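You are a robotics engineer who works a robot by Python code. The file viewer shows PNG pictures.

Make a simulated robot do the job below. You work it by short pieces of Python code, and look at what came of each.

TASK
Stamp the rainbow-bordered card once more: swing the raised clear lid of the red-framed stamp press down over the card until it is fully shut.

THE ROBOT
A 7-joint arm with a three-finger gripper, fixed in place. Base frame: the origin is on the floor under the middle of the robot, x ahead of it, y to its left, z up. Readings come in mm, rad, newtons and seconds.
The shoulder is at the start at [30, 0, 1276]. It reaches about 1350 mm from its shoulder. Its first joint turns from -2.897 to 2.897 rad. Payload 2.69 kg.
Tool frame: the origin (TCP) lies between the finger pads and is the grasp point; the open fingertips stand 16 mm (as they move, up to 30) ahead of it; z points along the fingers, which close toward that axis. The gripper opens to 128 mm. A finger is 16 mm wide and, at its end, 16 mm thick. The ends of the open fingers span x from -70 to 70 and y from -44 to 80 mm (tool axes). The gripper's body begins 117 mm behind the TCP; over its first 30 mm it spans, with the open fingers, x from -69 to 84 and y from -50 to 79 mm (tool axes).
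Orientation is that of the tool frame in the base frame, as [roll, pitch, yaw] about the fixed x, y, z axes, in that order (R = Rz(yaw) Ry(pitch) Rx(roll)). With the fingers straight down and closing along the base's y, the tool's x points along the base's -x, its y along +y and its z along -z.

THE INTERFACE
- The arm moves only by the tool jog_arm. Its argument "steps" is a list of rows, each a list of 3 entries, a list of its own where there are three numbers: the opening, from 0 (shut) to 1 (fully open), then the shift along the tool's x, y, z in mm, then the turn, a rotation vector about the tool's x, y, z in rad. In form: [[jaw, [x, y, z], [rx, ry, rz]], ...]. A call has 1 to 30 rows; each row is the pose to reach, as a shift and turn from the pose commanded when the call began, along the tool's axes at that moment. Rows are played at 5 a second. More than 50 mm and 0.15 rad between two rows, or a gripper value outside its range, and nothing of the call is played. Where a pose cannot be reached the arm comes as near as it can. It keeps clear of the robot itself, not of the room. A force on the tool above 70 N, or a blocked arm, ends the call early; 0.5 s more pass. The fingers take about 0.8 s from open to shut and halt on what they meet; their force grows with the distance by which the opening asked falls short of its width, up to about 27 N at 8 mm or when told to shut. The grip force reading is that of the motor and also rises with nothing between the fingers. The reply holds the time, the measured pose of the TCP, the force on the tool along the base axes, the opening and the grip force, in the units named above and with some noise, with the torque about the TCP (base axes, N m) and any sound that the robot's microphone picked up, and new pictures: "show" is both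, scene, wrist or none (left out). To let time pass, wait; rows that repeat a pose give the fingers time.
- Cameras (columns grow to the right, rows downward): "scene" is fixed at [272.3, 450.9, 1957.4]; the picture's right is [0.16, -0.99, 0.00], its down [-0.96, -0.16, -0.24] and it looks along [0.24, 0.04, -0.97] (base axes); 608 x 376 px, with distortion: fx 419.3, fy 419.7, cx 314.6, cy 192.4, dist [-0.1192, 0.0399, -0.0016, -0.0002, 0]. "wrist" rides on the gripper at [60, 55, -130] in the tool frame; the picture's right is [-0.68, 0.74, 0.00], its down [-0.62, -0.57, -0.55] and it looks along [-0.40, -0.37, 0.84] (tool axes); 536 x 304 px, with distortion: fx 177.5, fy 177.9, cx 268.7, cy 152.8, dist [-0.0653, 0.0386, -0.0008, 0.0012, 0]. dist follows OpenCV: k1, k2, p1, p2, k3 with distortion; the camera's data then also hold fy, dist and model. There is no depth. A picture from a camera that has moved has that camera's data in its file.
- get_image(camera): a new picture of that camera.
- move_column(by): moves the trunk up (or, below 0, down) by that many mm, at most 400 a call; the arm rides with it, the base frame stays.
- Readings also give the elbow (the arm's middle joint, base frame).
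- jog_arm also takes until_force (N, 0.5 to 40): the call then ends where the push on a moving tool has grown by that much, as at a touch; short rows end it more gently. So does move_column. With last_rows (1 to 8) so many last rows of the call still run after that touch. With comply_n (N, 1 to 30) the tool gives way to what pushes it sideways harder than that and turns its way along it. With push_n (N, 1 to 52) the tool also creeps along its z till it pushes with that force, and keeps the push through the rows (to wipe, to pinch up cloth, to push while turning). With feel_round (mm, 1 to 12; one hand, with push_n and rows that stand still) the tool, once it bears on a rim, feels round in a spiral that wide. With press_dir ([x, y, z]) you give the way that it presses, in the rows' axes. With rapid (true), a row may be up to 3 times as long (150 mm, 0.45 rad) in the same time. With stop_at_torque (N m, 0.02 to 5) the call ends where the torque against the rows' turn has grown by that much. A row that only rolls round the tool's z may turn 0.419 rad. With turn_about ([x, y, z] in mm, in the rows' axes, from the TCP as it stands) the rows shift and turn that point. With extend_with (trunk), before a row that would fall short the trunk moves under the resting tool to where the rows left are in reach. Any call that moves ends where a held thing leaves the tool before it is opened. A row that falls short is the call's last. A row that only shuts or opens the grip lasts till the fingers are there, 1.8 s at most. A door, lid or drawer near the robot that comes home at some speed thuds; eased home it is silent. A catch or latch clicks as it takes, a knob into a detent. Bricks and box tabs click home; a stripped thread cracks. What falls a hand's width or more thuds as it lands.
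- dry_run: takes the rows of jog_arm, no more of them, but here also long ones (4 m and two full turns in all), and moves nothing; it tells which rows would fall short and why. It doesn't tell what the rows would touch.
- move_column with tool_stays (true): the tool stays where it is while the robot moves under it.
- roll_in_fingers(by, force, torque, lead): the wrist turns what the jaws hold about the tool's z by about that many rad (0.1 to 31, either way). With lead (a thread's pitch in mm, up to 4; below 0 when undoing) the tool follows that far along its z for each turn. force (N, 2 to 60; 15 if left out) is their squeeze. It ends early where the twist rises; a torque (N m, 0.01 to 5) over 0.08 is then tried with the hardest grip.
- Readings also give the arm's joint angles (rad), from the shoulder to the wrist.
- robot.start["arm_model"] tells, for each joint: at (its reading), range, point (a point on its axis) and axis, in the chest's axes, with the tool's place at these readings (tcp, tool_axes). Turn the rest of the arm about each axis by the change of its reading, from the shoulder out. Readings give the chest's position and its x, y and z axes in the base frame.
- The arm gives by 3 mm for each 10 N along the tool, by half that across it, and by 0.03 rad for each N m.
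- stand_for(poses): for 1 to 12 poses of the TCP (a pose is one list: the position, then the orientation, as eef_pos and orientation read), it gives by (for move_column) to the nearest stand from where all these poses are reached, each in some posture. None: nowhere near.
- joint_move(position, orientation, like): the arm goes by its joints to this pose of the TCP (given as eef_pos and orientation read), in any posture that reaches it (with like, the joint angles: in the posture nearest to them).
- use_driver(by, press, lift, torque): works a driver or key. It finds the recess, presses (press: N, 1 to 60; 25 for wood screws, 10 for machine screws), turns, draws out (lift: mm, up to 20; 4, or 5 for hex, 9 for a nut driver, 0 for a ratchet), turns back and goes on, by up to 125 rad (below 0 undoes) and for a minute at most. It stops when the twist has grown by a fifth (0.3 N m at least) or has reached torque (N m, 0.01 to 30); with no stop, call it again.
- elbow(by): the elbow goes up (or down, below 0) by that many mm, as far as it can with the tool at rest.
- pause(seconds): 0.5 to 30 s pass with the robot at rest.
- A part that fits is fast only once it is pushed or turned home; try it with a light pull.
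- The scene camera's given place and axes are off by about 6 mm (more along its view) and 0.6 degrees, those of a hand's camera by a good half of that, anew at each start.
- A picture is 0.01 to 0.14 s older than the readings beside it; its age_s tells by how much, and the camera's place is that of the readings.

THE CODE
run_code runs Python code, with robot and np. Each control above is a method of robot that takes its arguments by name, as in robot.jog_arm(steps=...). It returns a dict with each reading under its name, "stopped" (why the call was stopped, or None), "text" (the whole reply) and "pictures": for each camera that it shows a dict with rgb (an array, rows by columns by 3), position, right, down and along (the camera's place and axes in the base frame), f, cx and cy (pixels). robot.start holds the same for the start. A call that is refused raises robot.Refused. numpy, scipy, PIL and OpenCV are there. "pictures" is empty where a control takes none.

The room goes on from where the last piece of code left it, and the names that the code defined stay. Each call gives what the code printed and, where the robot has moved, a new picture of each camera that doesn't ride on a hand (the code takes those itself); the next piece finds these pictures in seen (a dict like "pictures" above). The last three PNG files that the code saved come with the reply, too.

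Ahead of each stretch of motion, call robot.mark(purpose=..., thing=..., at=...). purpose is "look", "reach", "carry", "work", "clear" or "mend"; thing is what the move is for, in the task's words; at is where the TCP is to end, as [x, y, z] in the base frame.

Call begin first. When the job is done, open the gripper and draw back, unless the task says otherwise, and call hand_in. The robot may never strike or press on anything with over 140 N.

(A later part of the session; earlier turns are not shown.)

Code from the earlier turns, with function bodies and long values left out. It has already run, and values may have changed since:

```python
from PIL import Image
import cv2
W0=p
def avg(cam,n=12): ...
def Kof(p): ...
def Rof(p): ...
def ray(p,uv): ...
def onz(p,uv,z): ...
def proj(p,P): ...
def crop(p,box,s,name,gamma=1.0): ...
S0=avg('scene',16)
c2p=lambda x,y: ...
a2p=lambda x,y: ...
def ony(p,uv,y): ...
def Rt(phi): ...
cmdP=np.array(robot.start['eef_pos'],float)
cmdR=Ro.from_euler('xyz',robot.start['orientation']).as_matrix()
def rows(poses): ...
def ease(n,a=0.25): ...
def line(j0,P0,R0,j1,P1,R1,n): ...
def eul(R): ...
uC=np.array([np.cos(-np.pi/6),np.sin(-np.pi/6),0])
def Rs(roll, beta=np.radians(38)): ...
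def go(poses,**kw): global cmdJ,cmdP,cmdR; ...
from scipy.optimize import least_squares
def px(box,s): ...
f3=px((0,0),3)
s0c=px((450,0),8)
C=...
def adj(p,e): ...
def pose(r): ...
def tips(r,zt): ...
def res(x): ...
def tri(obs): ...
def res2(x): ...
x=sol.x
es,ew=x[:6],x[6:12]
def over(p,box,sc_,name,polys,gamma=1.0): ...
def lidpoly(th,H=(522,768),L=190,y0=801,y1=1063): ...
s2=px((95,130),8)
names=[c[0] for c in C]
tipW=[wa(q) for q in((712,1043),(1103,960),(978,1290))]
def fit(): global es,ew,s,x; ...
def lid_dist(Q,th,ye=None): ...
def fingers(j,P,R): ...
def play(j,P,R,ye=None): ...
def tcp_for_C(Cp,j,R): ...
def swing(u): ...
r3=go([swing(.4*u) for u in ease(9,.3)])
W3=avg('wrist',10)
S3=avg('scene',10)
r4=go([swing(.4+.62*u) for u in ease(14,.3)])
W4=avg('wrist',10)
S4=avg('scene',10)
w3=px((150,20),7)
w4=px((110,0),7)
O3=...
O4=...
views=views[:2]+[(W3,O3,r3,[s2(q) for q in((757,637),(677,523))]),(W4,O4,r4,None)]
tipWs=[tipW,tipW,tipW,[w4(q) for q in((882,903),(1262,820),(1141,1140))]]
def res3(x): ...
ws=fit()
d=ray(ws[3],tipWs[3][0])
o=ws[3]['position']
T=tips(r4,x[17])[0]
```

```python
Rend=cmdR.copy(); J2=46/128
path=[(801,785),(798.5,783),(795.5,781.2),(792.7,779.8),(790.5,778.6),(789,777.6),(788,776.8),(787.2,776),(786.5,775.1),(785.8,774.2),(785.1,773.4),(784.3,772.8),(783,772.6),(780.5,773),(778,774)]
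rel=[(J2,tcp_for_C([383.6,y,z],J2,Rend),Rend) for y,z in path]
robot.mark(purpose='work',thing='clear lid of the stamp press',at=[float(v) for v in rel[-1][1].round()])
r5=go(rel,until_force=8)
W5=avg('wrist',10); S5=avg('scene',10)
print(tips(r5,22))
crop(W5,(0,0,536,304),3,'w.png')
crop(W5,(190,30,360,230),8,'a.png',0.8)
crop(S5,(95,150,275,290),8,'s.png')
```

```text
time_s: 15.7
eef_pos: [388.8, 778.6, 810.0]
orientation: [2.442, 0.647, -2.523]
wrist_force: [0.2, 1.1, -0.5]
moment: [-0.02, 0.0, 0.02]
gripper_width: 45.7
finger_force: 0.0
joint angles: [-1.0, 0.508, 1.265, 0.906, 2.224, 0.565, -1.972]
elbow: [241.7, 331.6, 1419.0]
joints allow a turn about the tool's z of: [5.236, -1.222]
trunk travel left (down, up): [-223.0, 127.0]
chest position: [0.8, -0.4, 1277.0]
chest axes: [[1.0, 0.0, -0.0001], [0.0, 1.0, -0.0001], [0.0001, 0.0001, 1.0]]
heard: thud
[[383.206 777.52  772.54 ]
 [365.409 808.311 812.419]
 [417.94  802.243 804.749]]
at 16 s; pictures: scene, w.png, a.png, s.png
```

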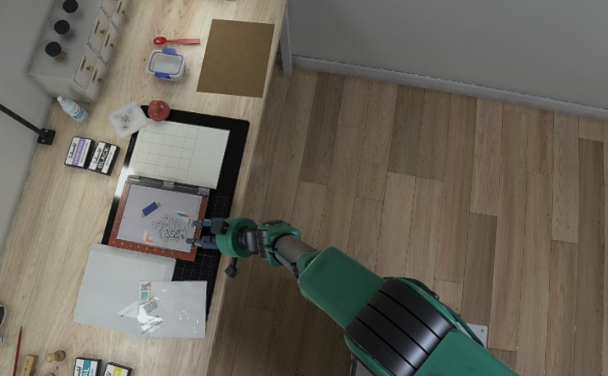

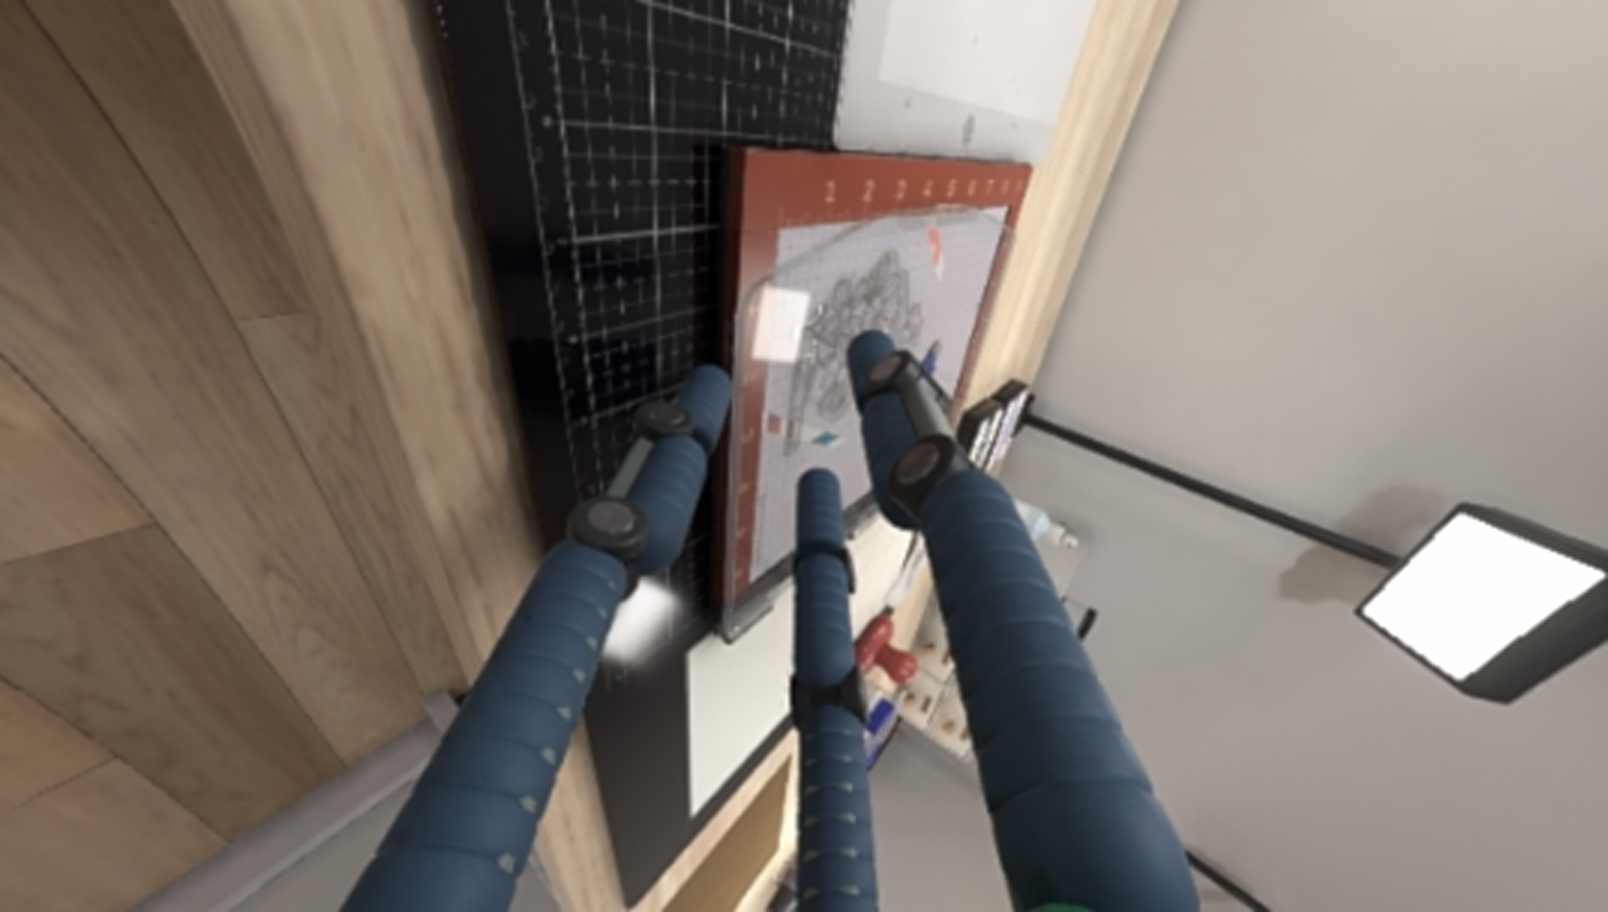

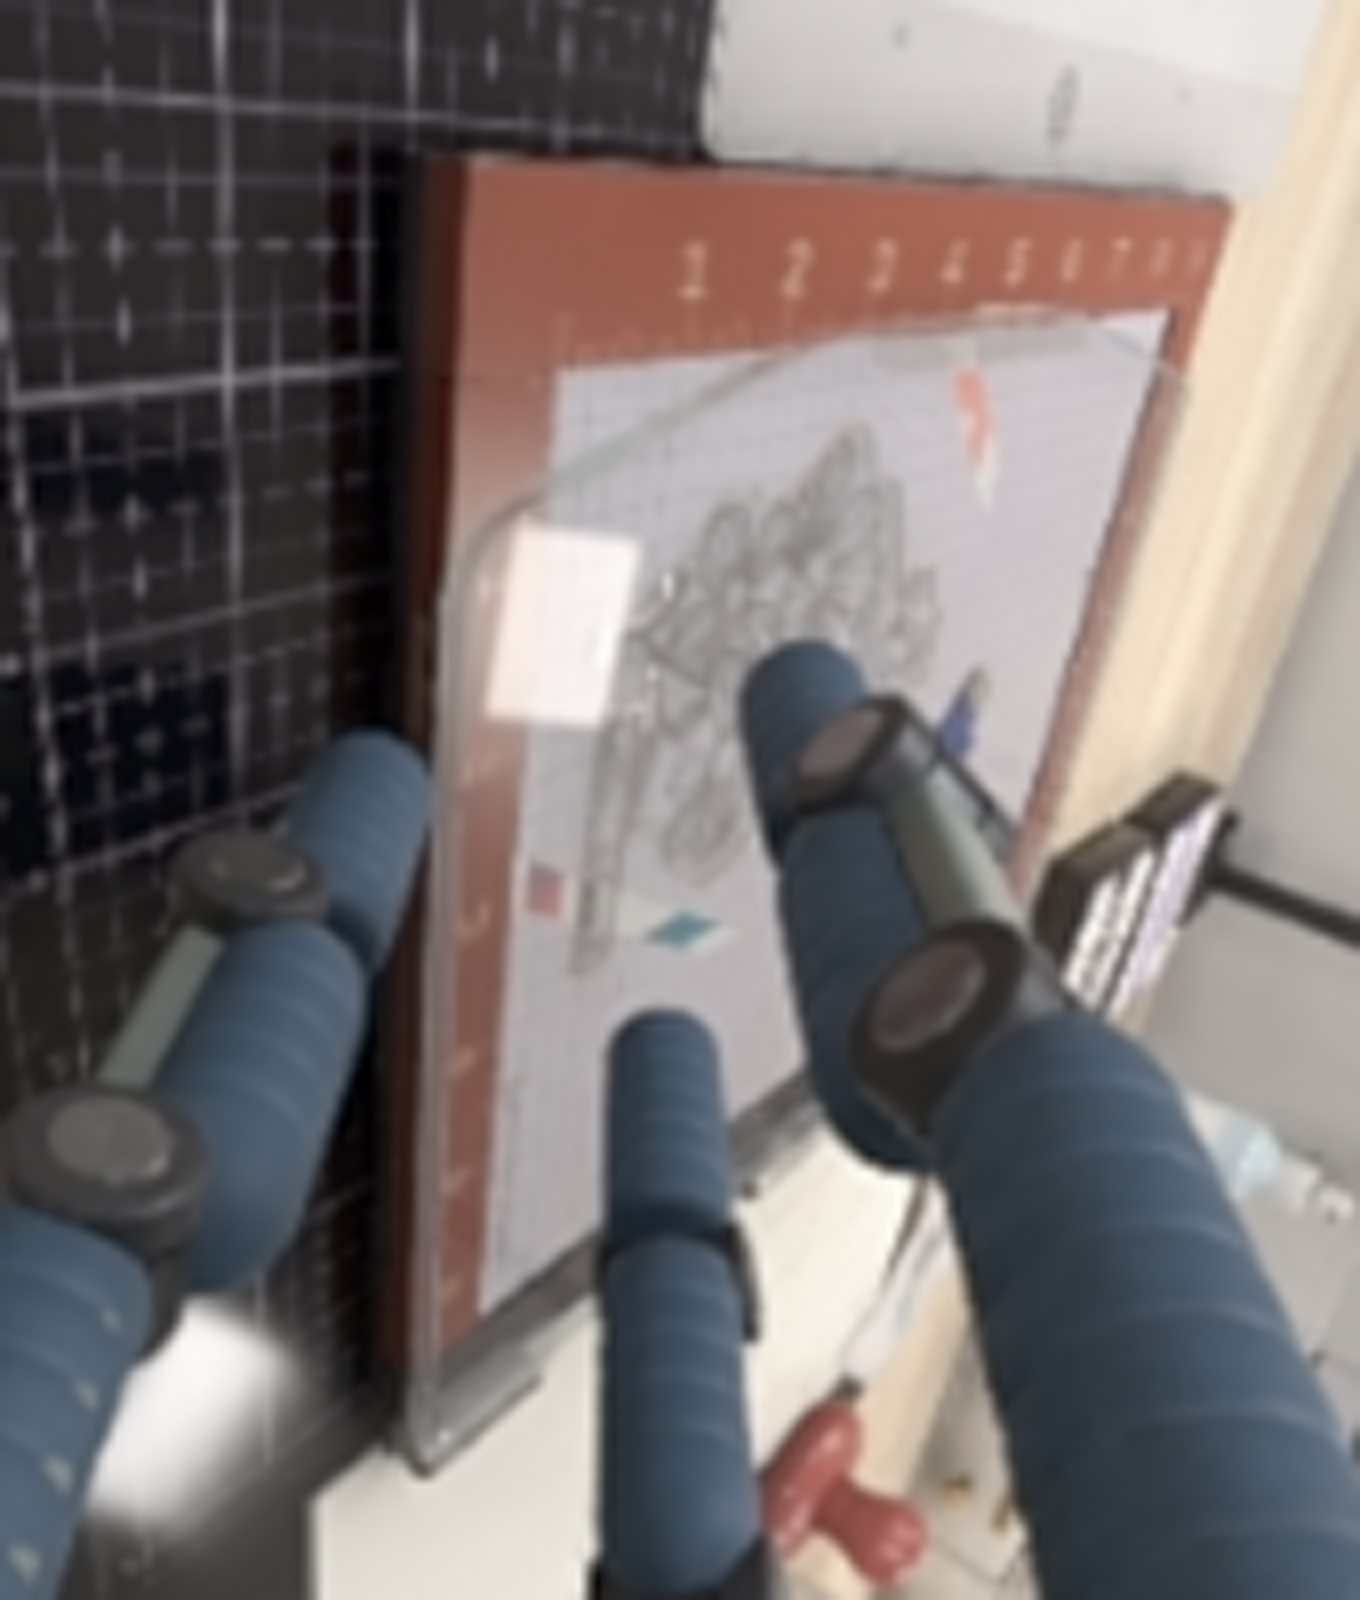

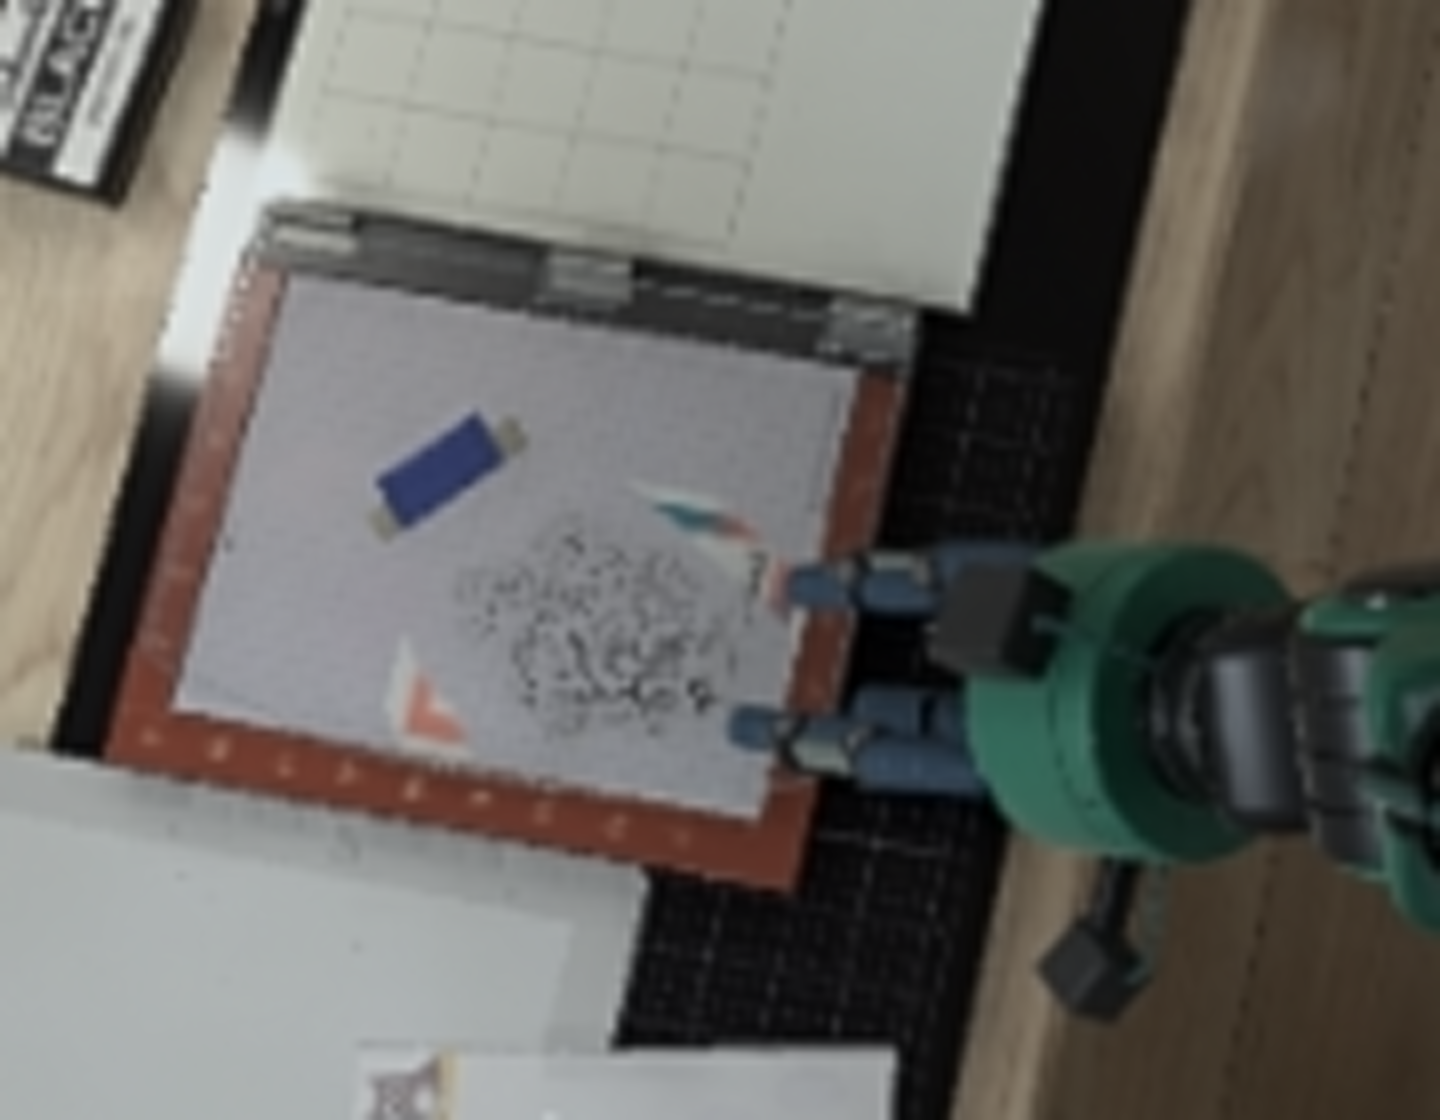

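```python
w5=px((190,30),8)
XY=x[19:19+2*len(C)].reshape(-1,2); Pw={c[0]:np.r_[xy,x[12+c[3]]] for c,xy in zip(C,XY)}
O5={'fNL':w5((470,158)),'fFL':w5((1233,200)),'iNL':w5((558,372)),'iFL':w5((1170,309)),'g':w5((312,1497))}
f=lambda d:np.r_[((proj(adj(W5,ew+d),[Pw[k] for k in O5])-list(O5.values()))/.35).ravel(),d[:3]/.8,d[3:]/.0015]
d5=least_squares(f,np.zeros(6),x_scale='jac').x; w=adj(W5,ew+d5); print(d5,f(d5))
# rectified side view on the plane y=794
def side(w,y=794.):
    xs=np.arange(300,545,.16); zs=np.arange(795,755,-.08)
    X,Z=np.meshgrid(xs,zs); uv=proj(w,np.c_[X.ravel(),np.full(X.size,y),Z.ravel()]).reshape(*X.shape,2).astype(np.float32)
    a=cv2.remap(w['flt'].astype(np.float32),uv[...,0],uv[...,1],cv2.INTER_CUBIC)
    a=np.ascontiguousarray((255*(np.clip(a,0,255)/255)**.8).astype(np.uint8))
    for z in range(760,795,5):
        r=int((795-z)/.08); a[r,::12]=(0,255,0); cv2.putText(a,str(z),(2,r),0,.5,(0,255,0))
    for xx in range(320,545,20): cv2.putText(a,str(xx),(int((xx-300)/.16),495),0,.5,(0,255,0))
    return a
Image.fromarray(np.vstack([side(w),side(ws[3])])).save('a.png')
```

```text
[ 1.323  1.073  0.49  -0.002  0.001  0.001] [-0.11  -0.51   0.747  1.846 -0.019  0.237 -0.294 -0.108  0.944  0.039  1.654  1.341  0.612 -1.276  0.73   0.481]
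at 16 s; pictures: a.png
```

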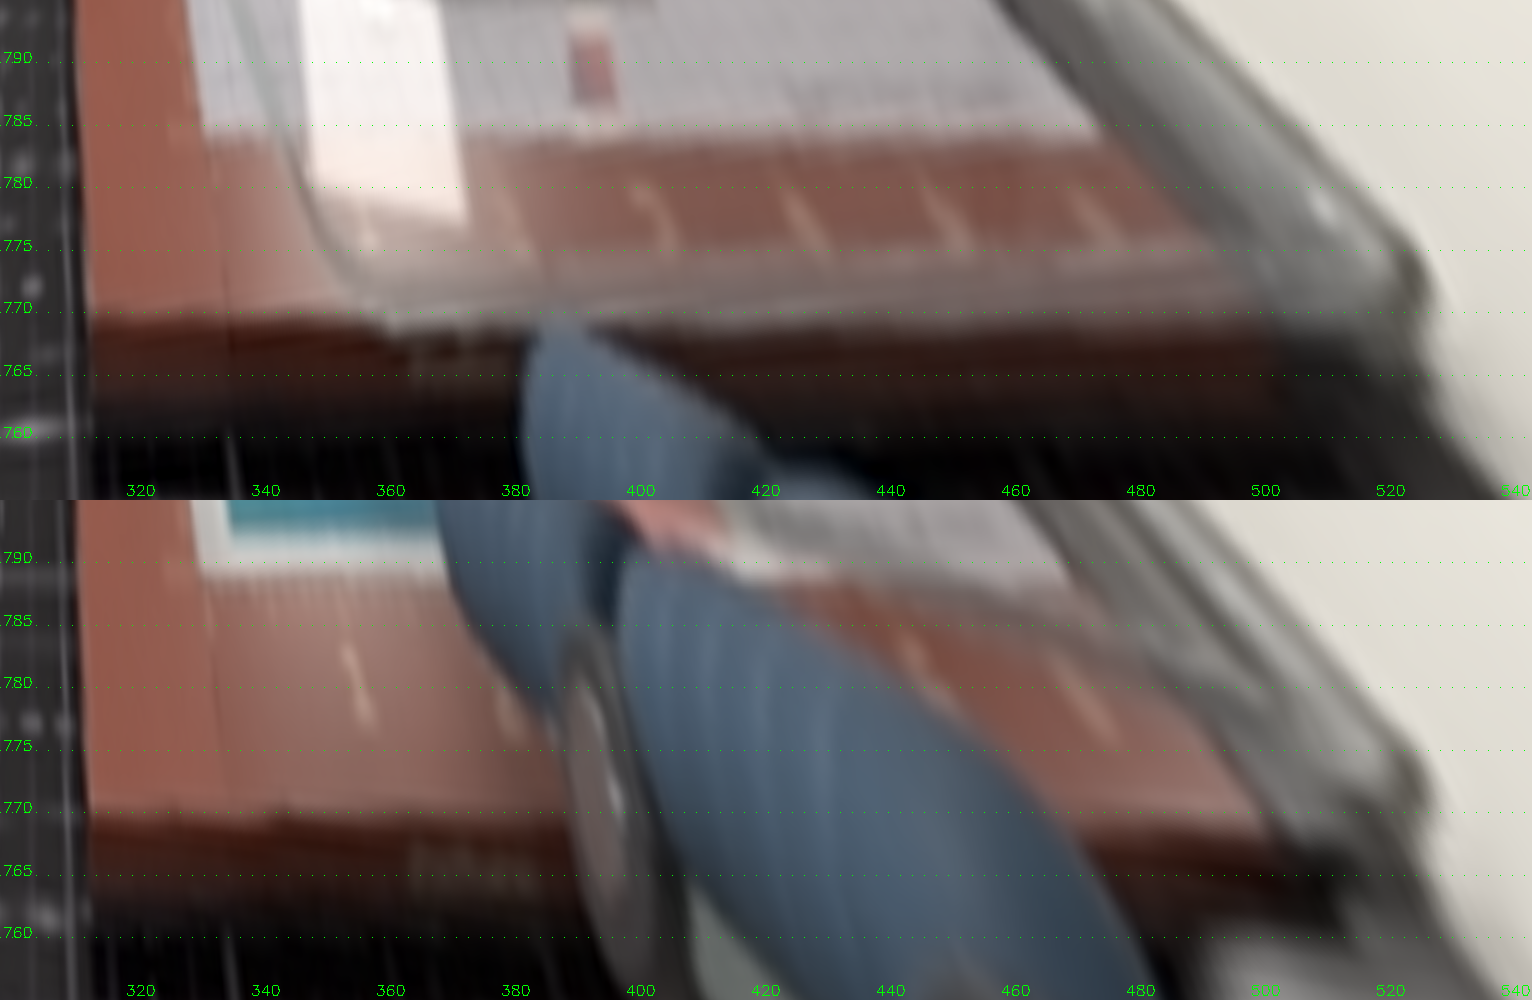

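```python
P6=np.array([395,680,960.])
back=line(J2,cmdP,cmdR,J2,P6,cmdR,8)
back=[(float(J2+(1-J2)*np.clip((P[2]-cmdP[2]-20)/100,0,1)),P,R) for j,P,R in back]
robot.mark(purpose='clear',thing='clear lid of the stamp press',at=[395,680,960])
r6=go(back)
W6=avg('wrist',10); S6=avg('scene',10)
crop(W6,(150,20,400,220),6,'w.png')
crop(S6,(95,150,275,290),8,'s.png')
Image.fromarray(np.hstack([S0['rgb'][:,:300],S6['rgb'][:,:300]])).resize((1800,1128),Image.LANCZOS).save('a.png')
```

```text
time_s: 17.7
eef_pos: [393.8, 679.1, 959.5]
orientation: [2.446, 0.645, -2.523]
wrist_force: [-0.2, -0.3, 0.6]
moment: [-0.02, 0.0, -0.01]
gripper_width: 127.8
finger_force: 0.1
joint angles: [-0.901, 0.089, 1.295, 1.265, 2.059, 0.585, -1.881]
elbow: [222.6, 236.1, 1555.1]
joints allow a turn about the tool's z of: [5.236, -1.396]
trunk travel left (down, up): [-223.0, 127.0]
chest position: [0.6, -0.5, 1277.0]
chest axes: [[1.0, 0.0, 0.0], [0.0, 1.0, 0.0], [0.0, 0.0, 1.0]]
at 18 s; pictures: scene, w.png, s.png, a.png
```

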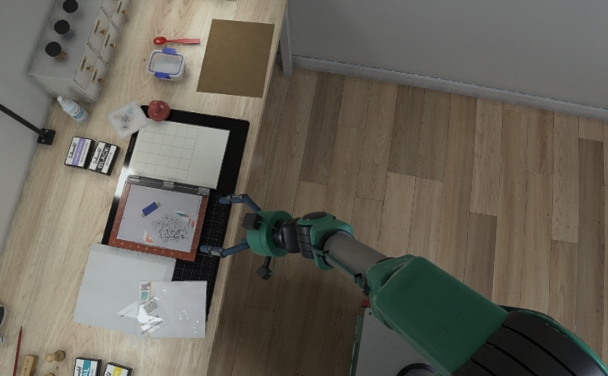

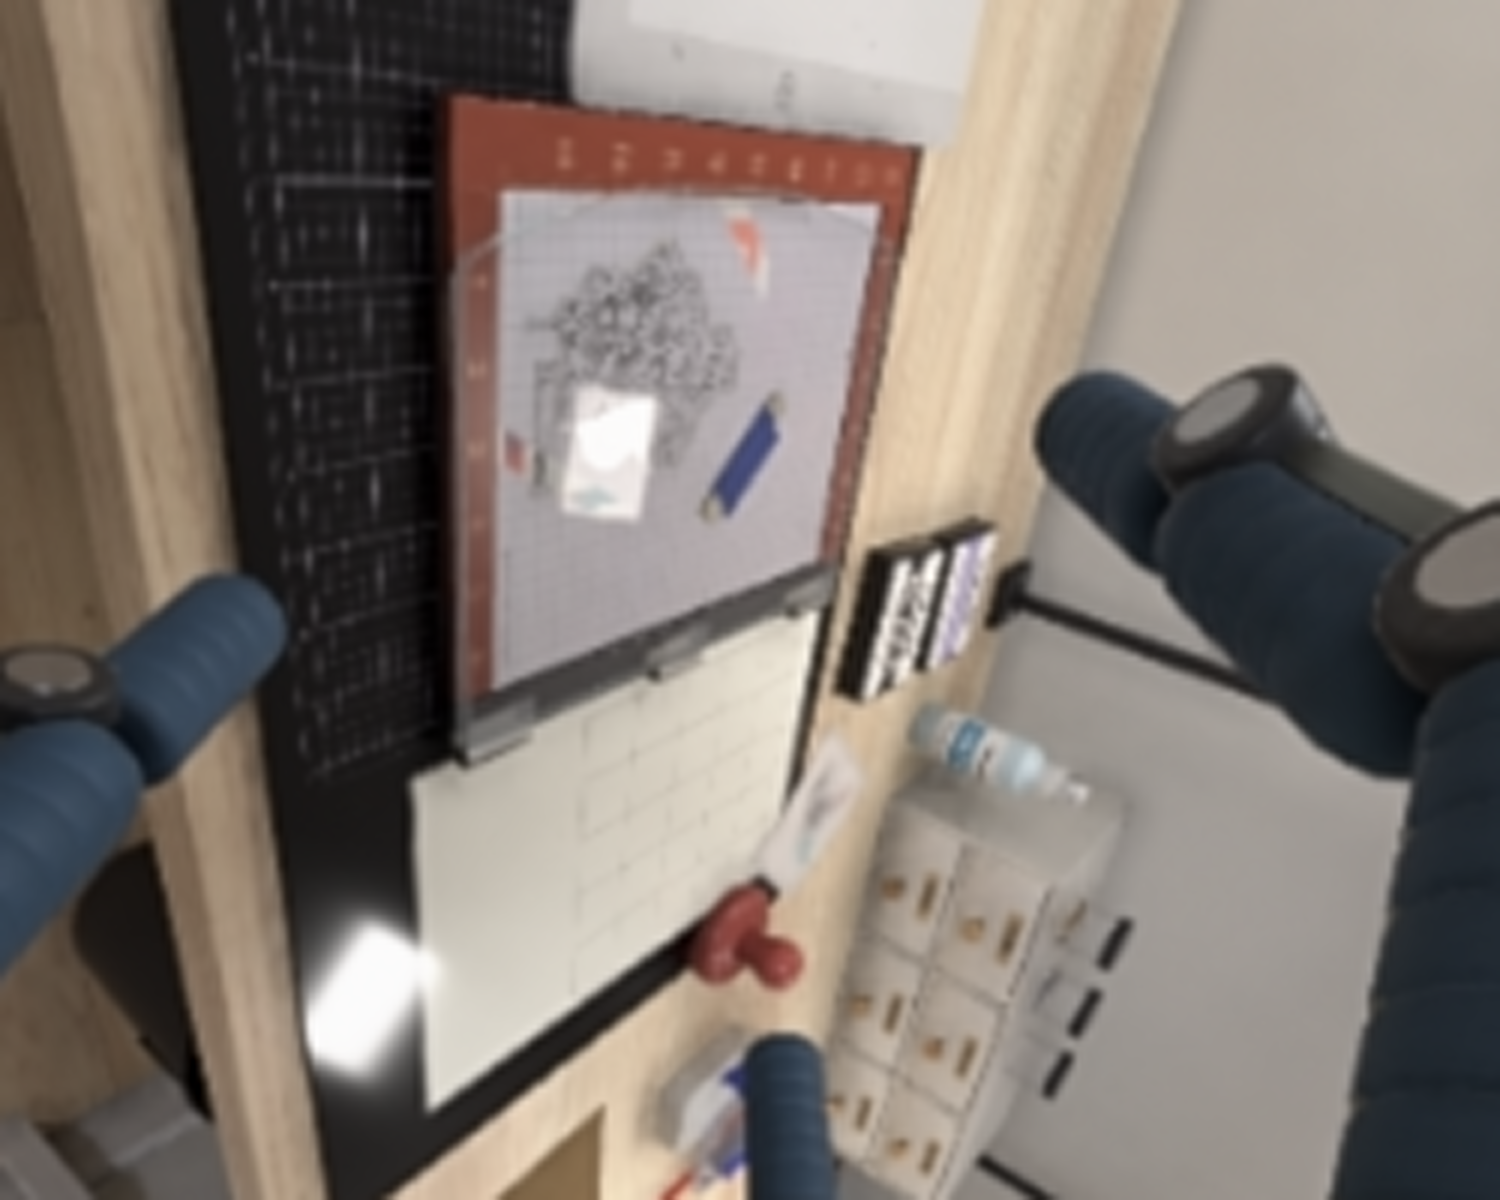

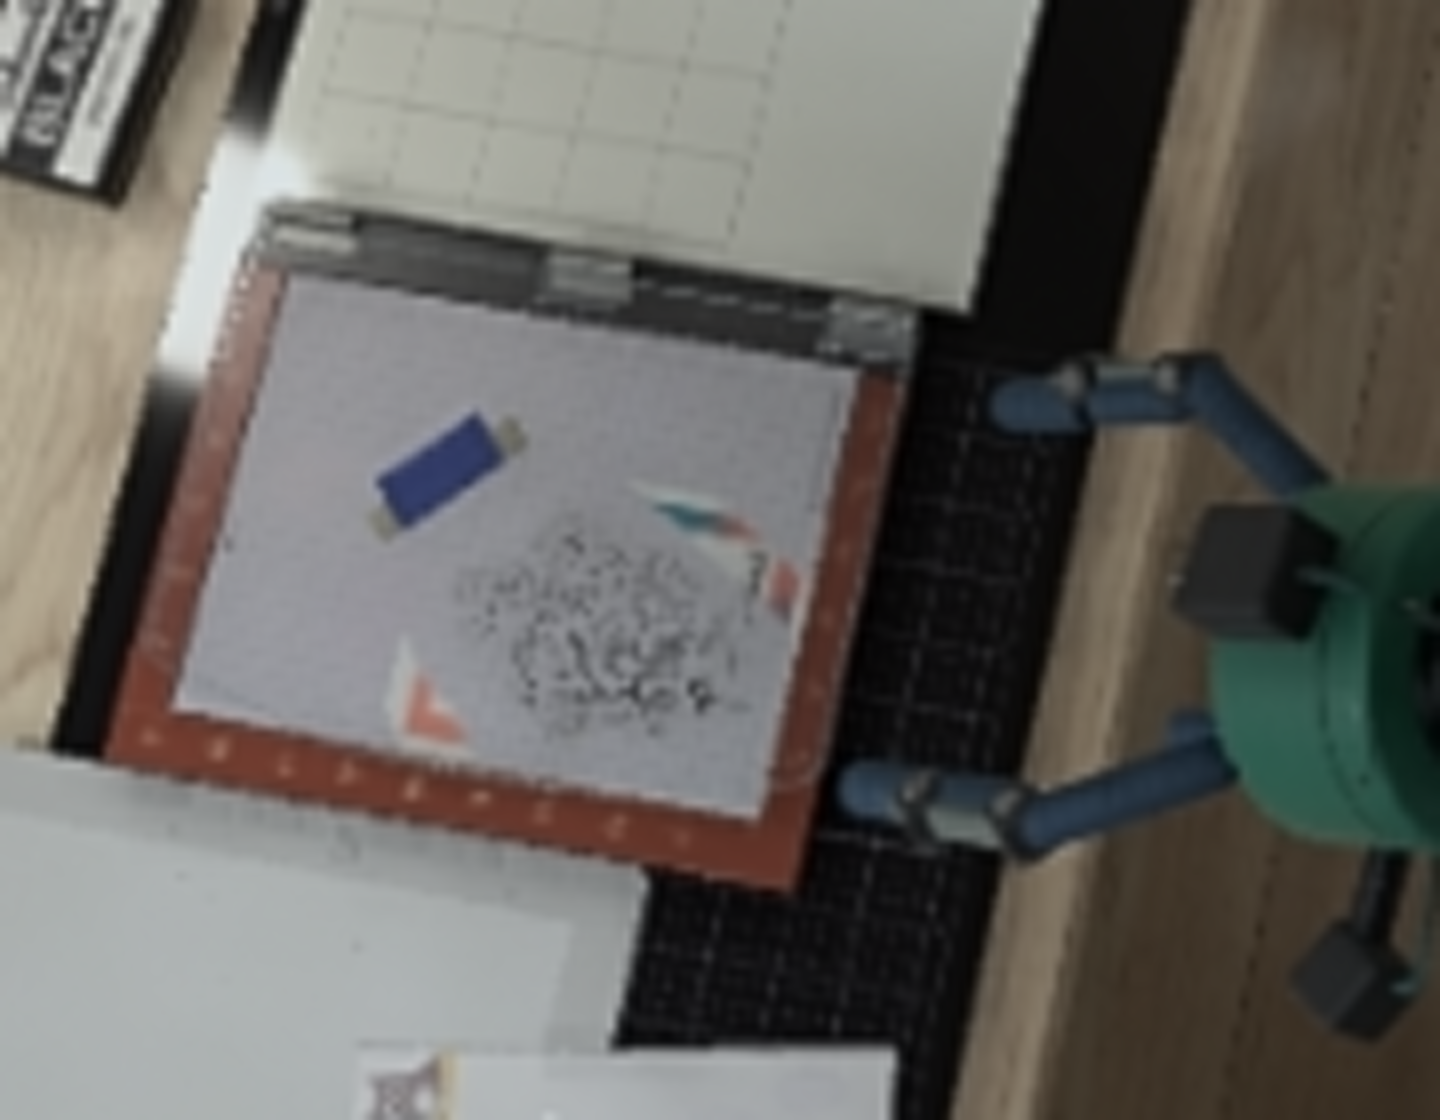

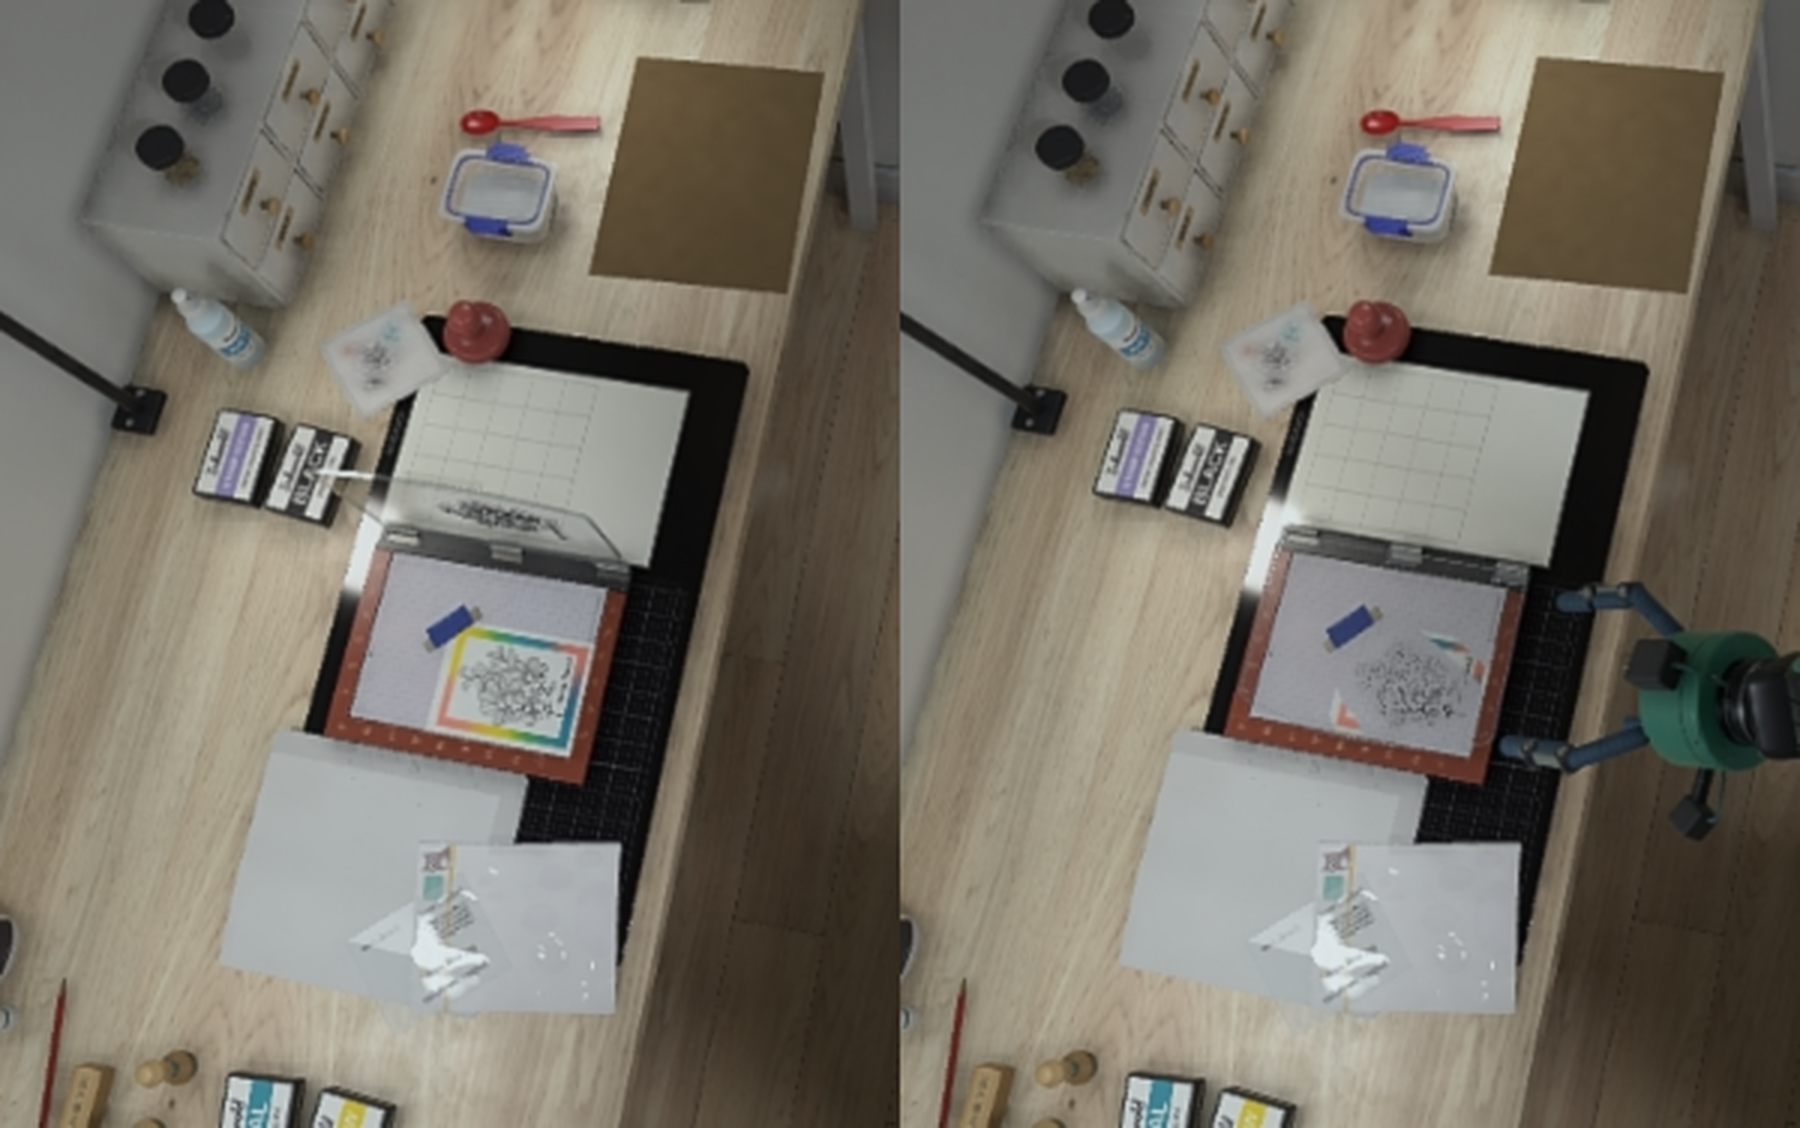

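Request:
hand_in()

```text
Handed in.
```

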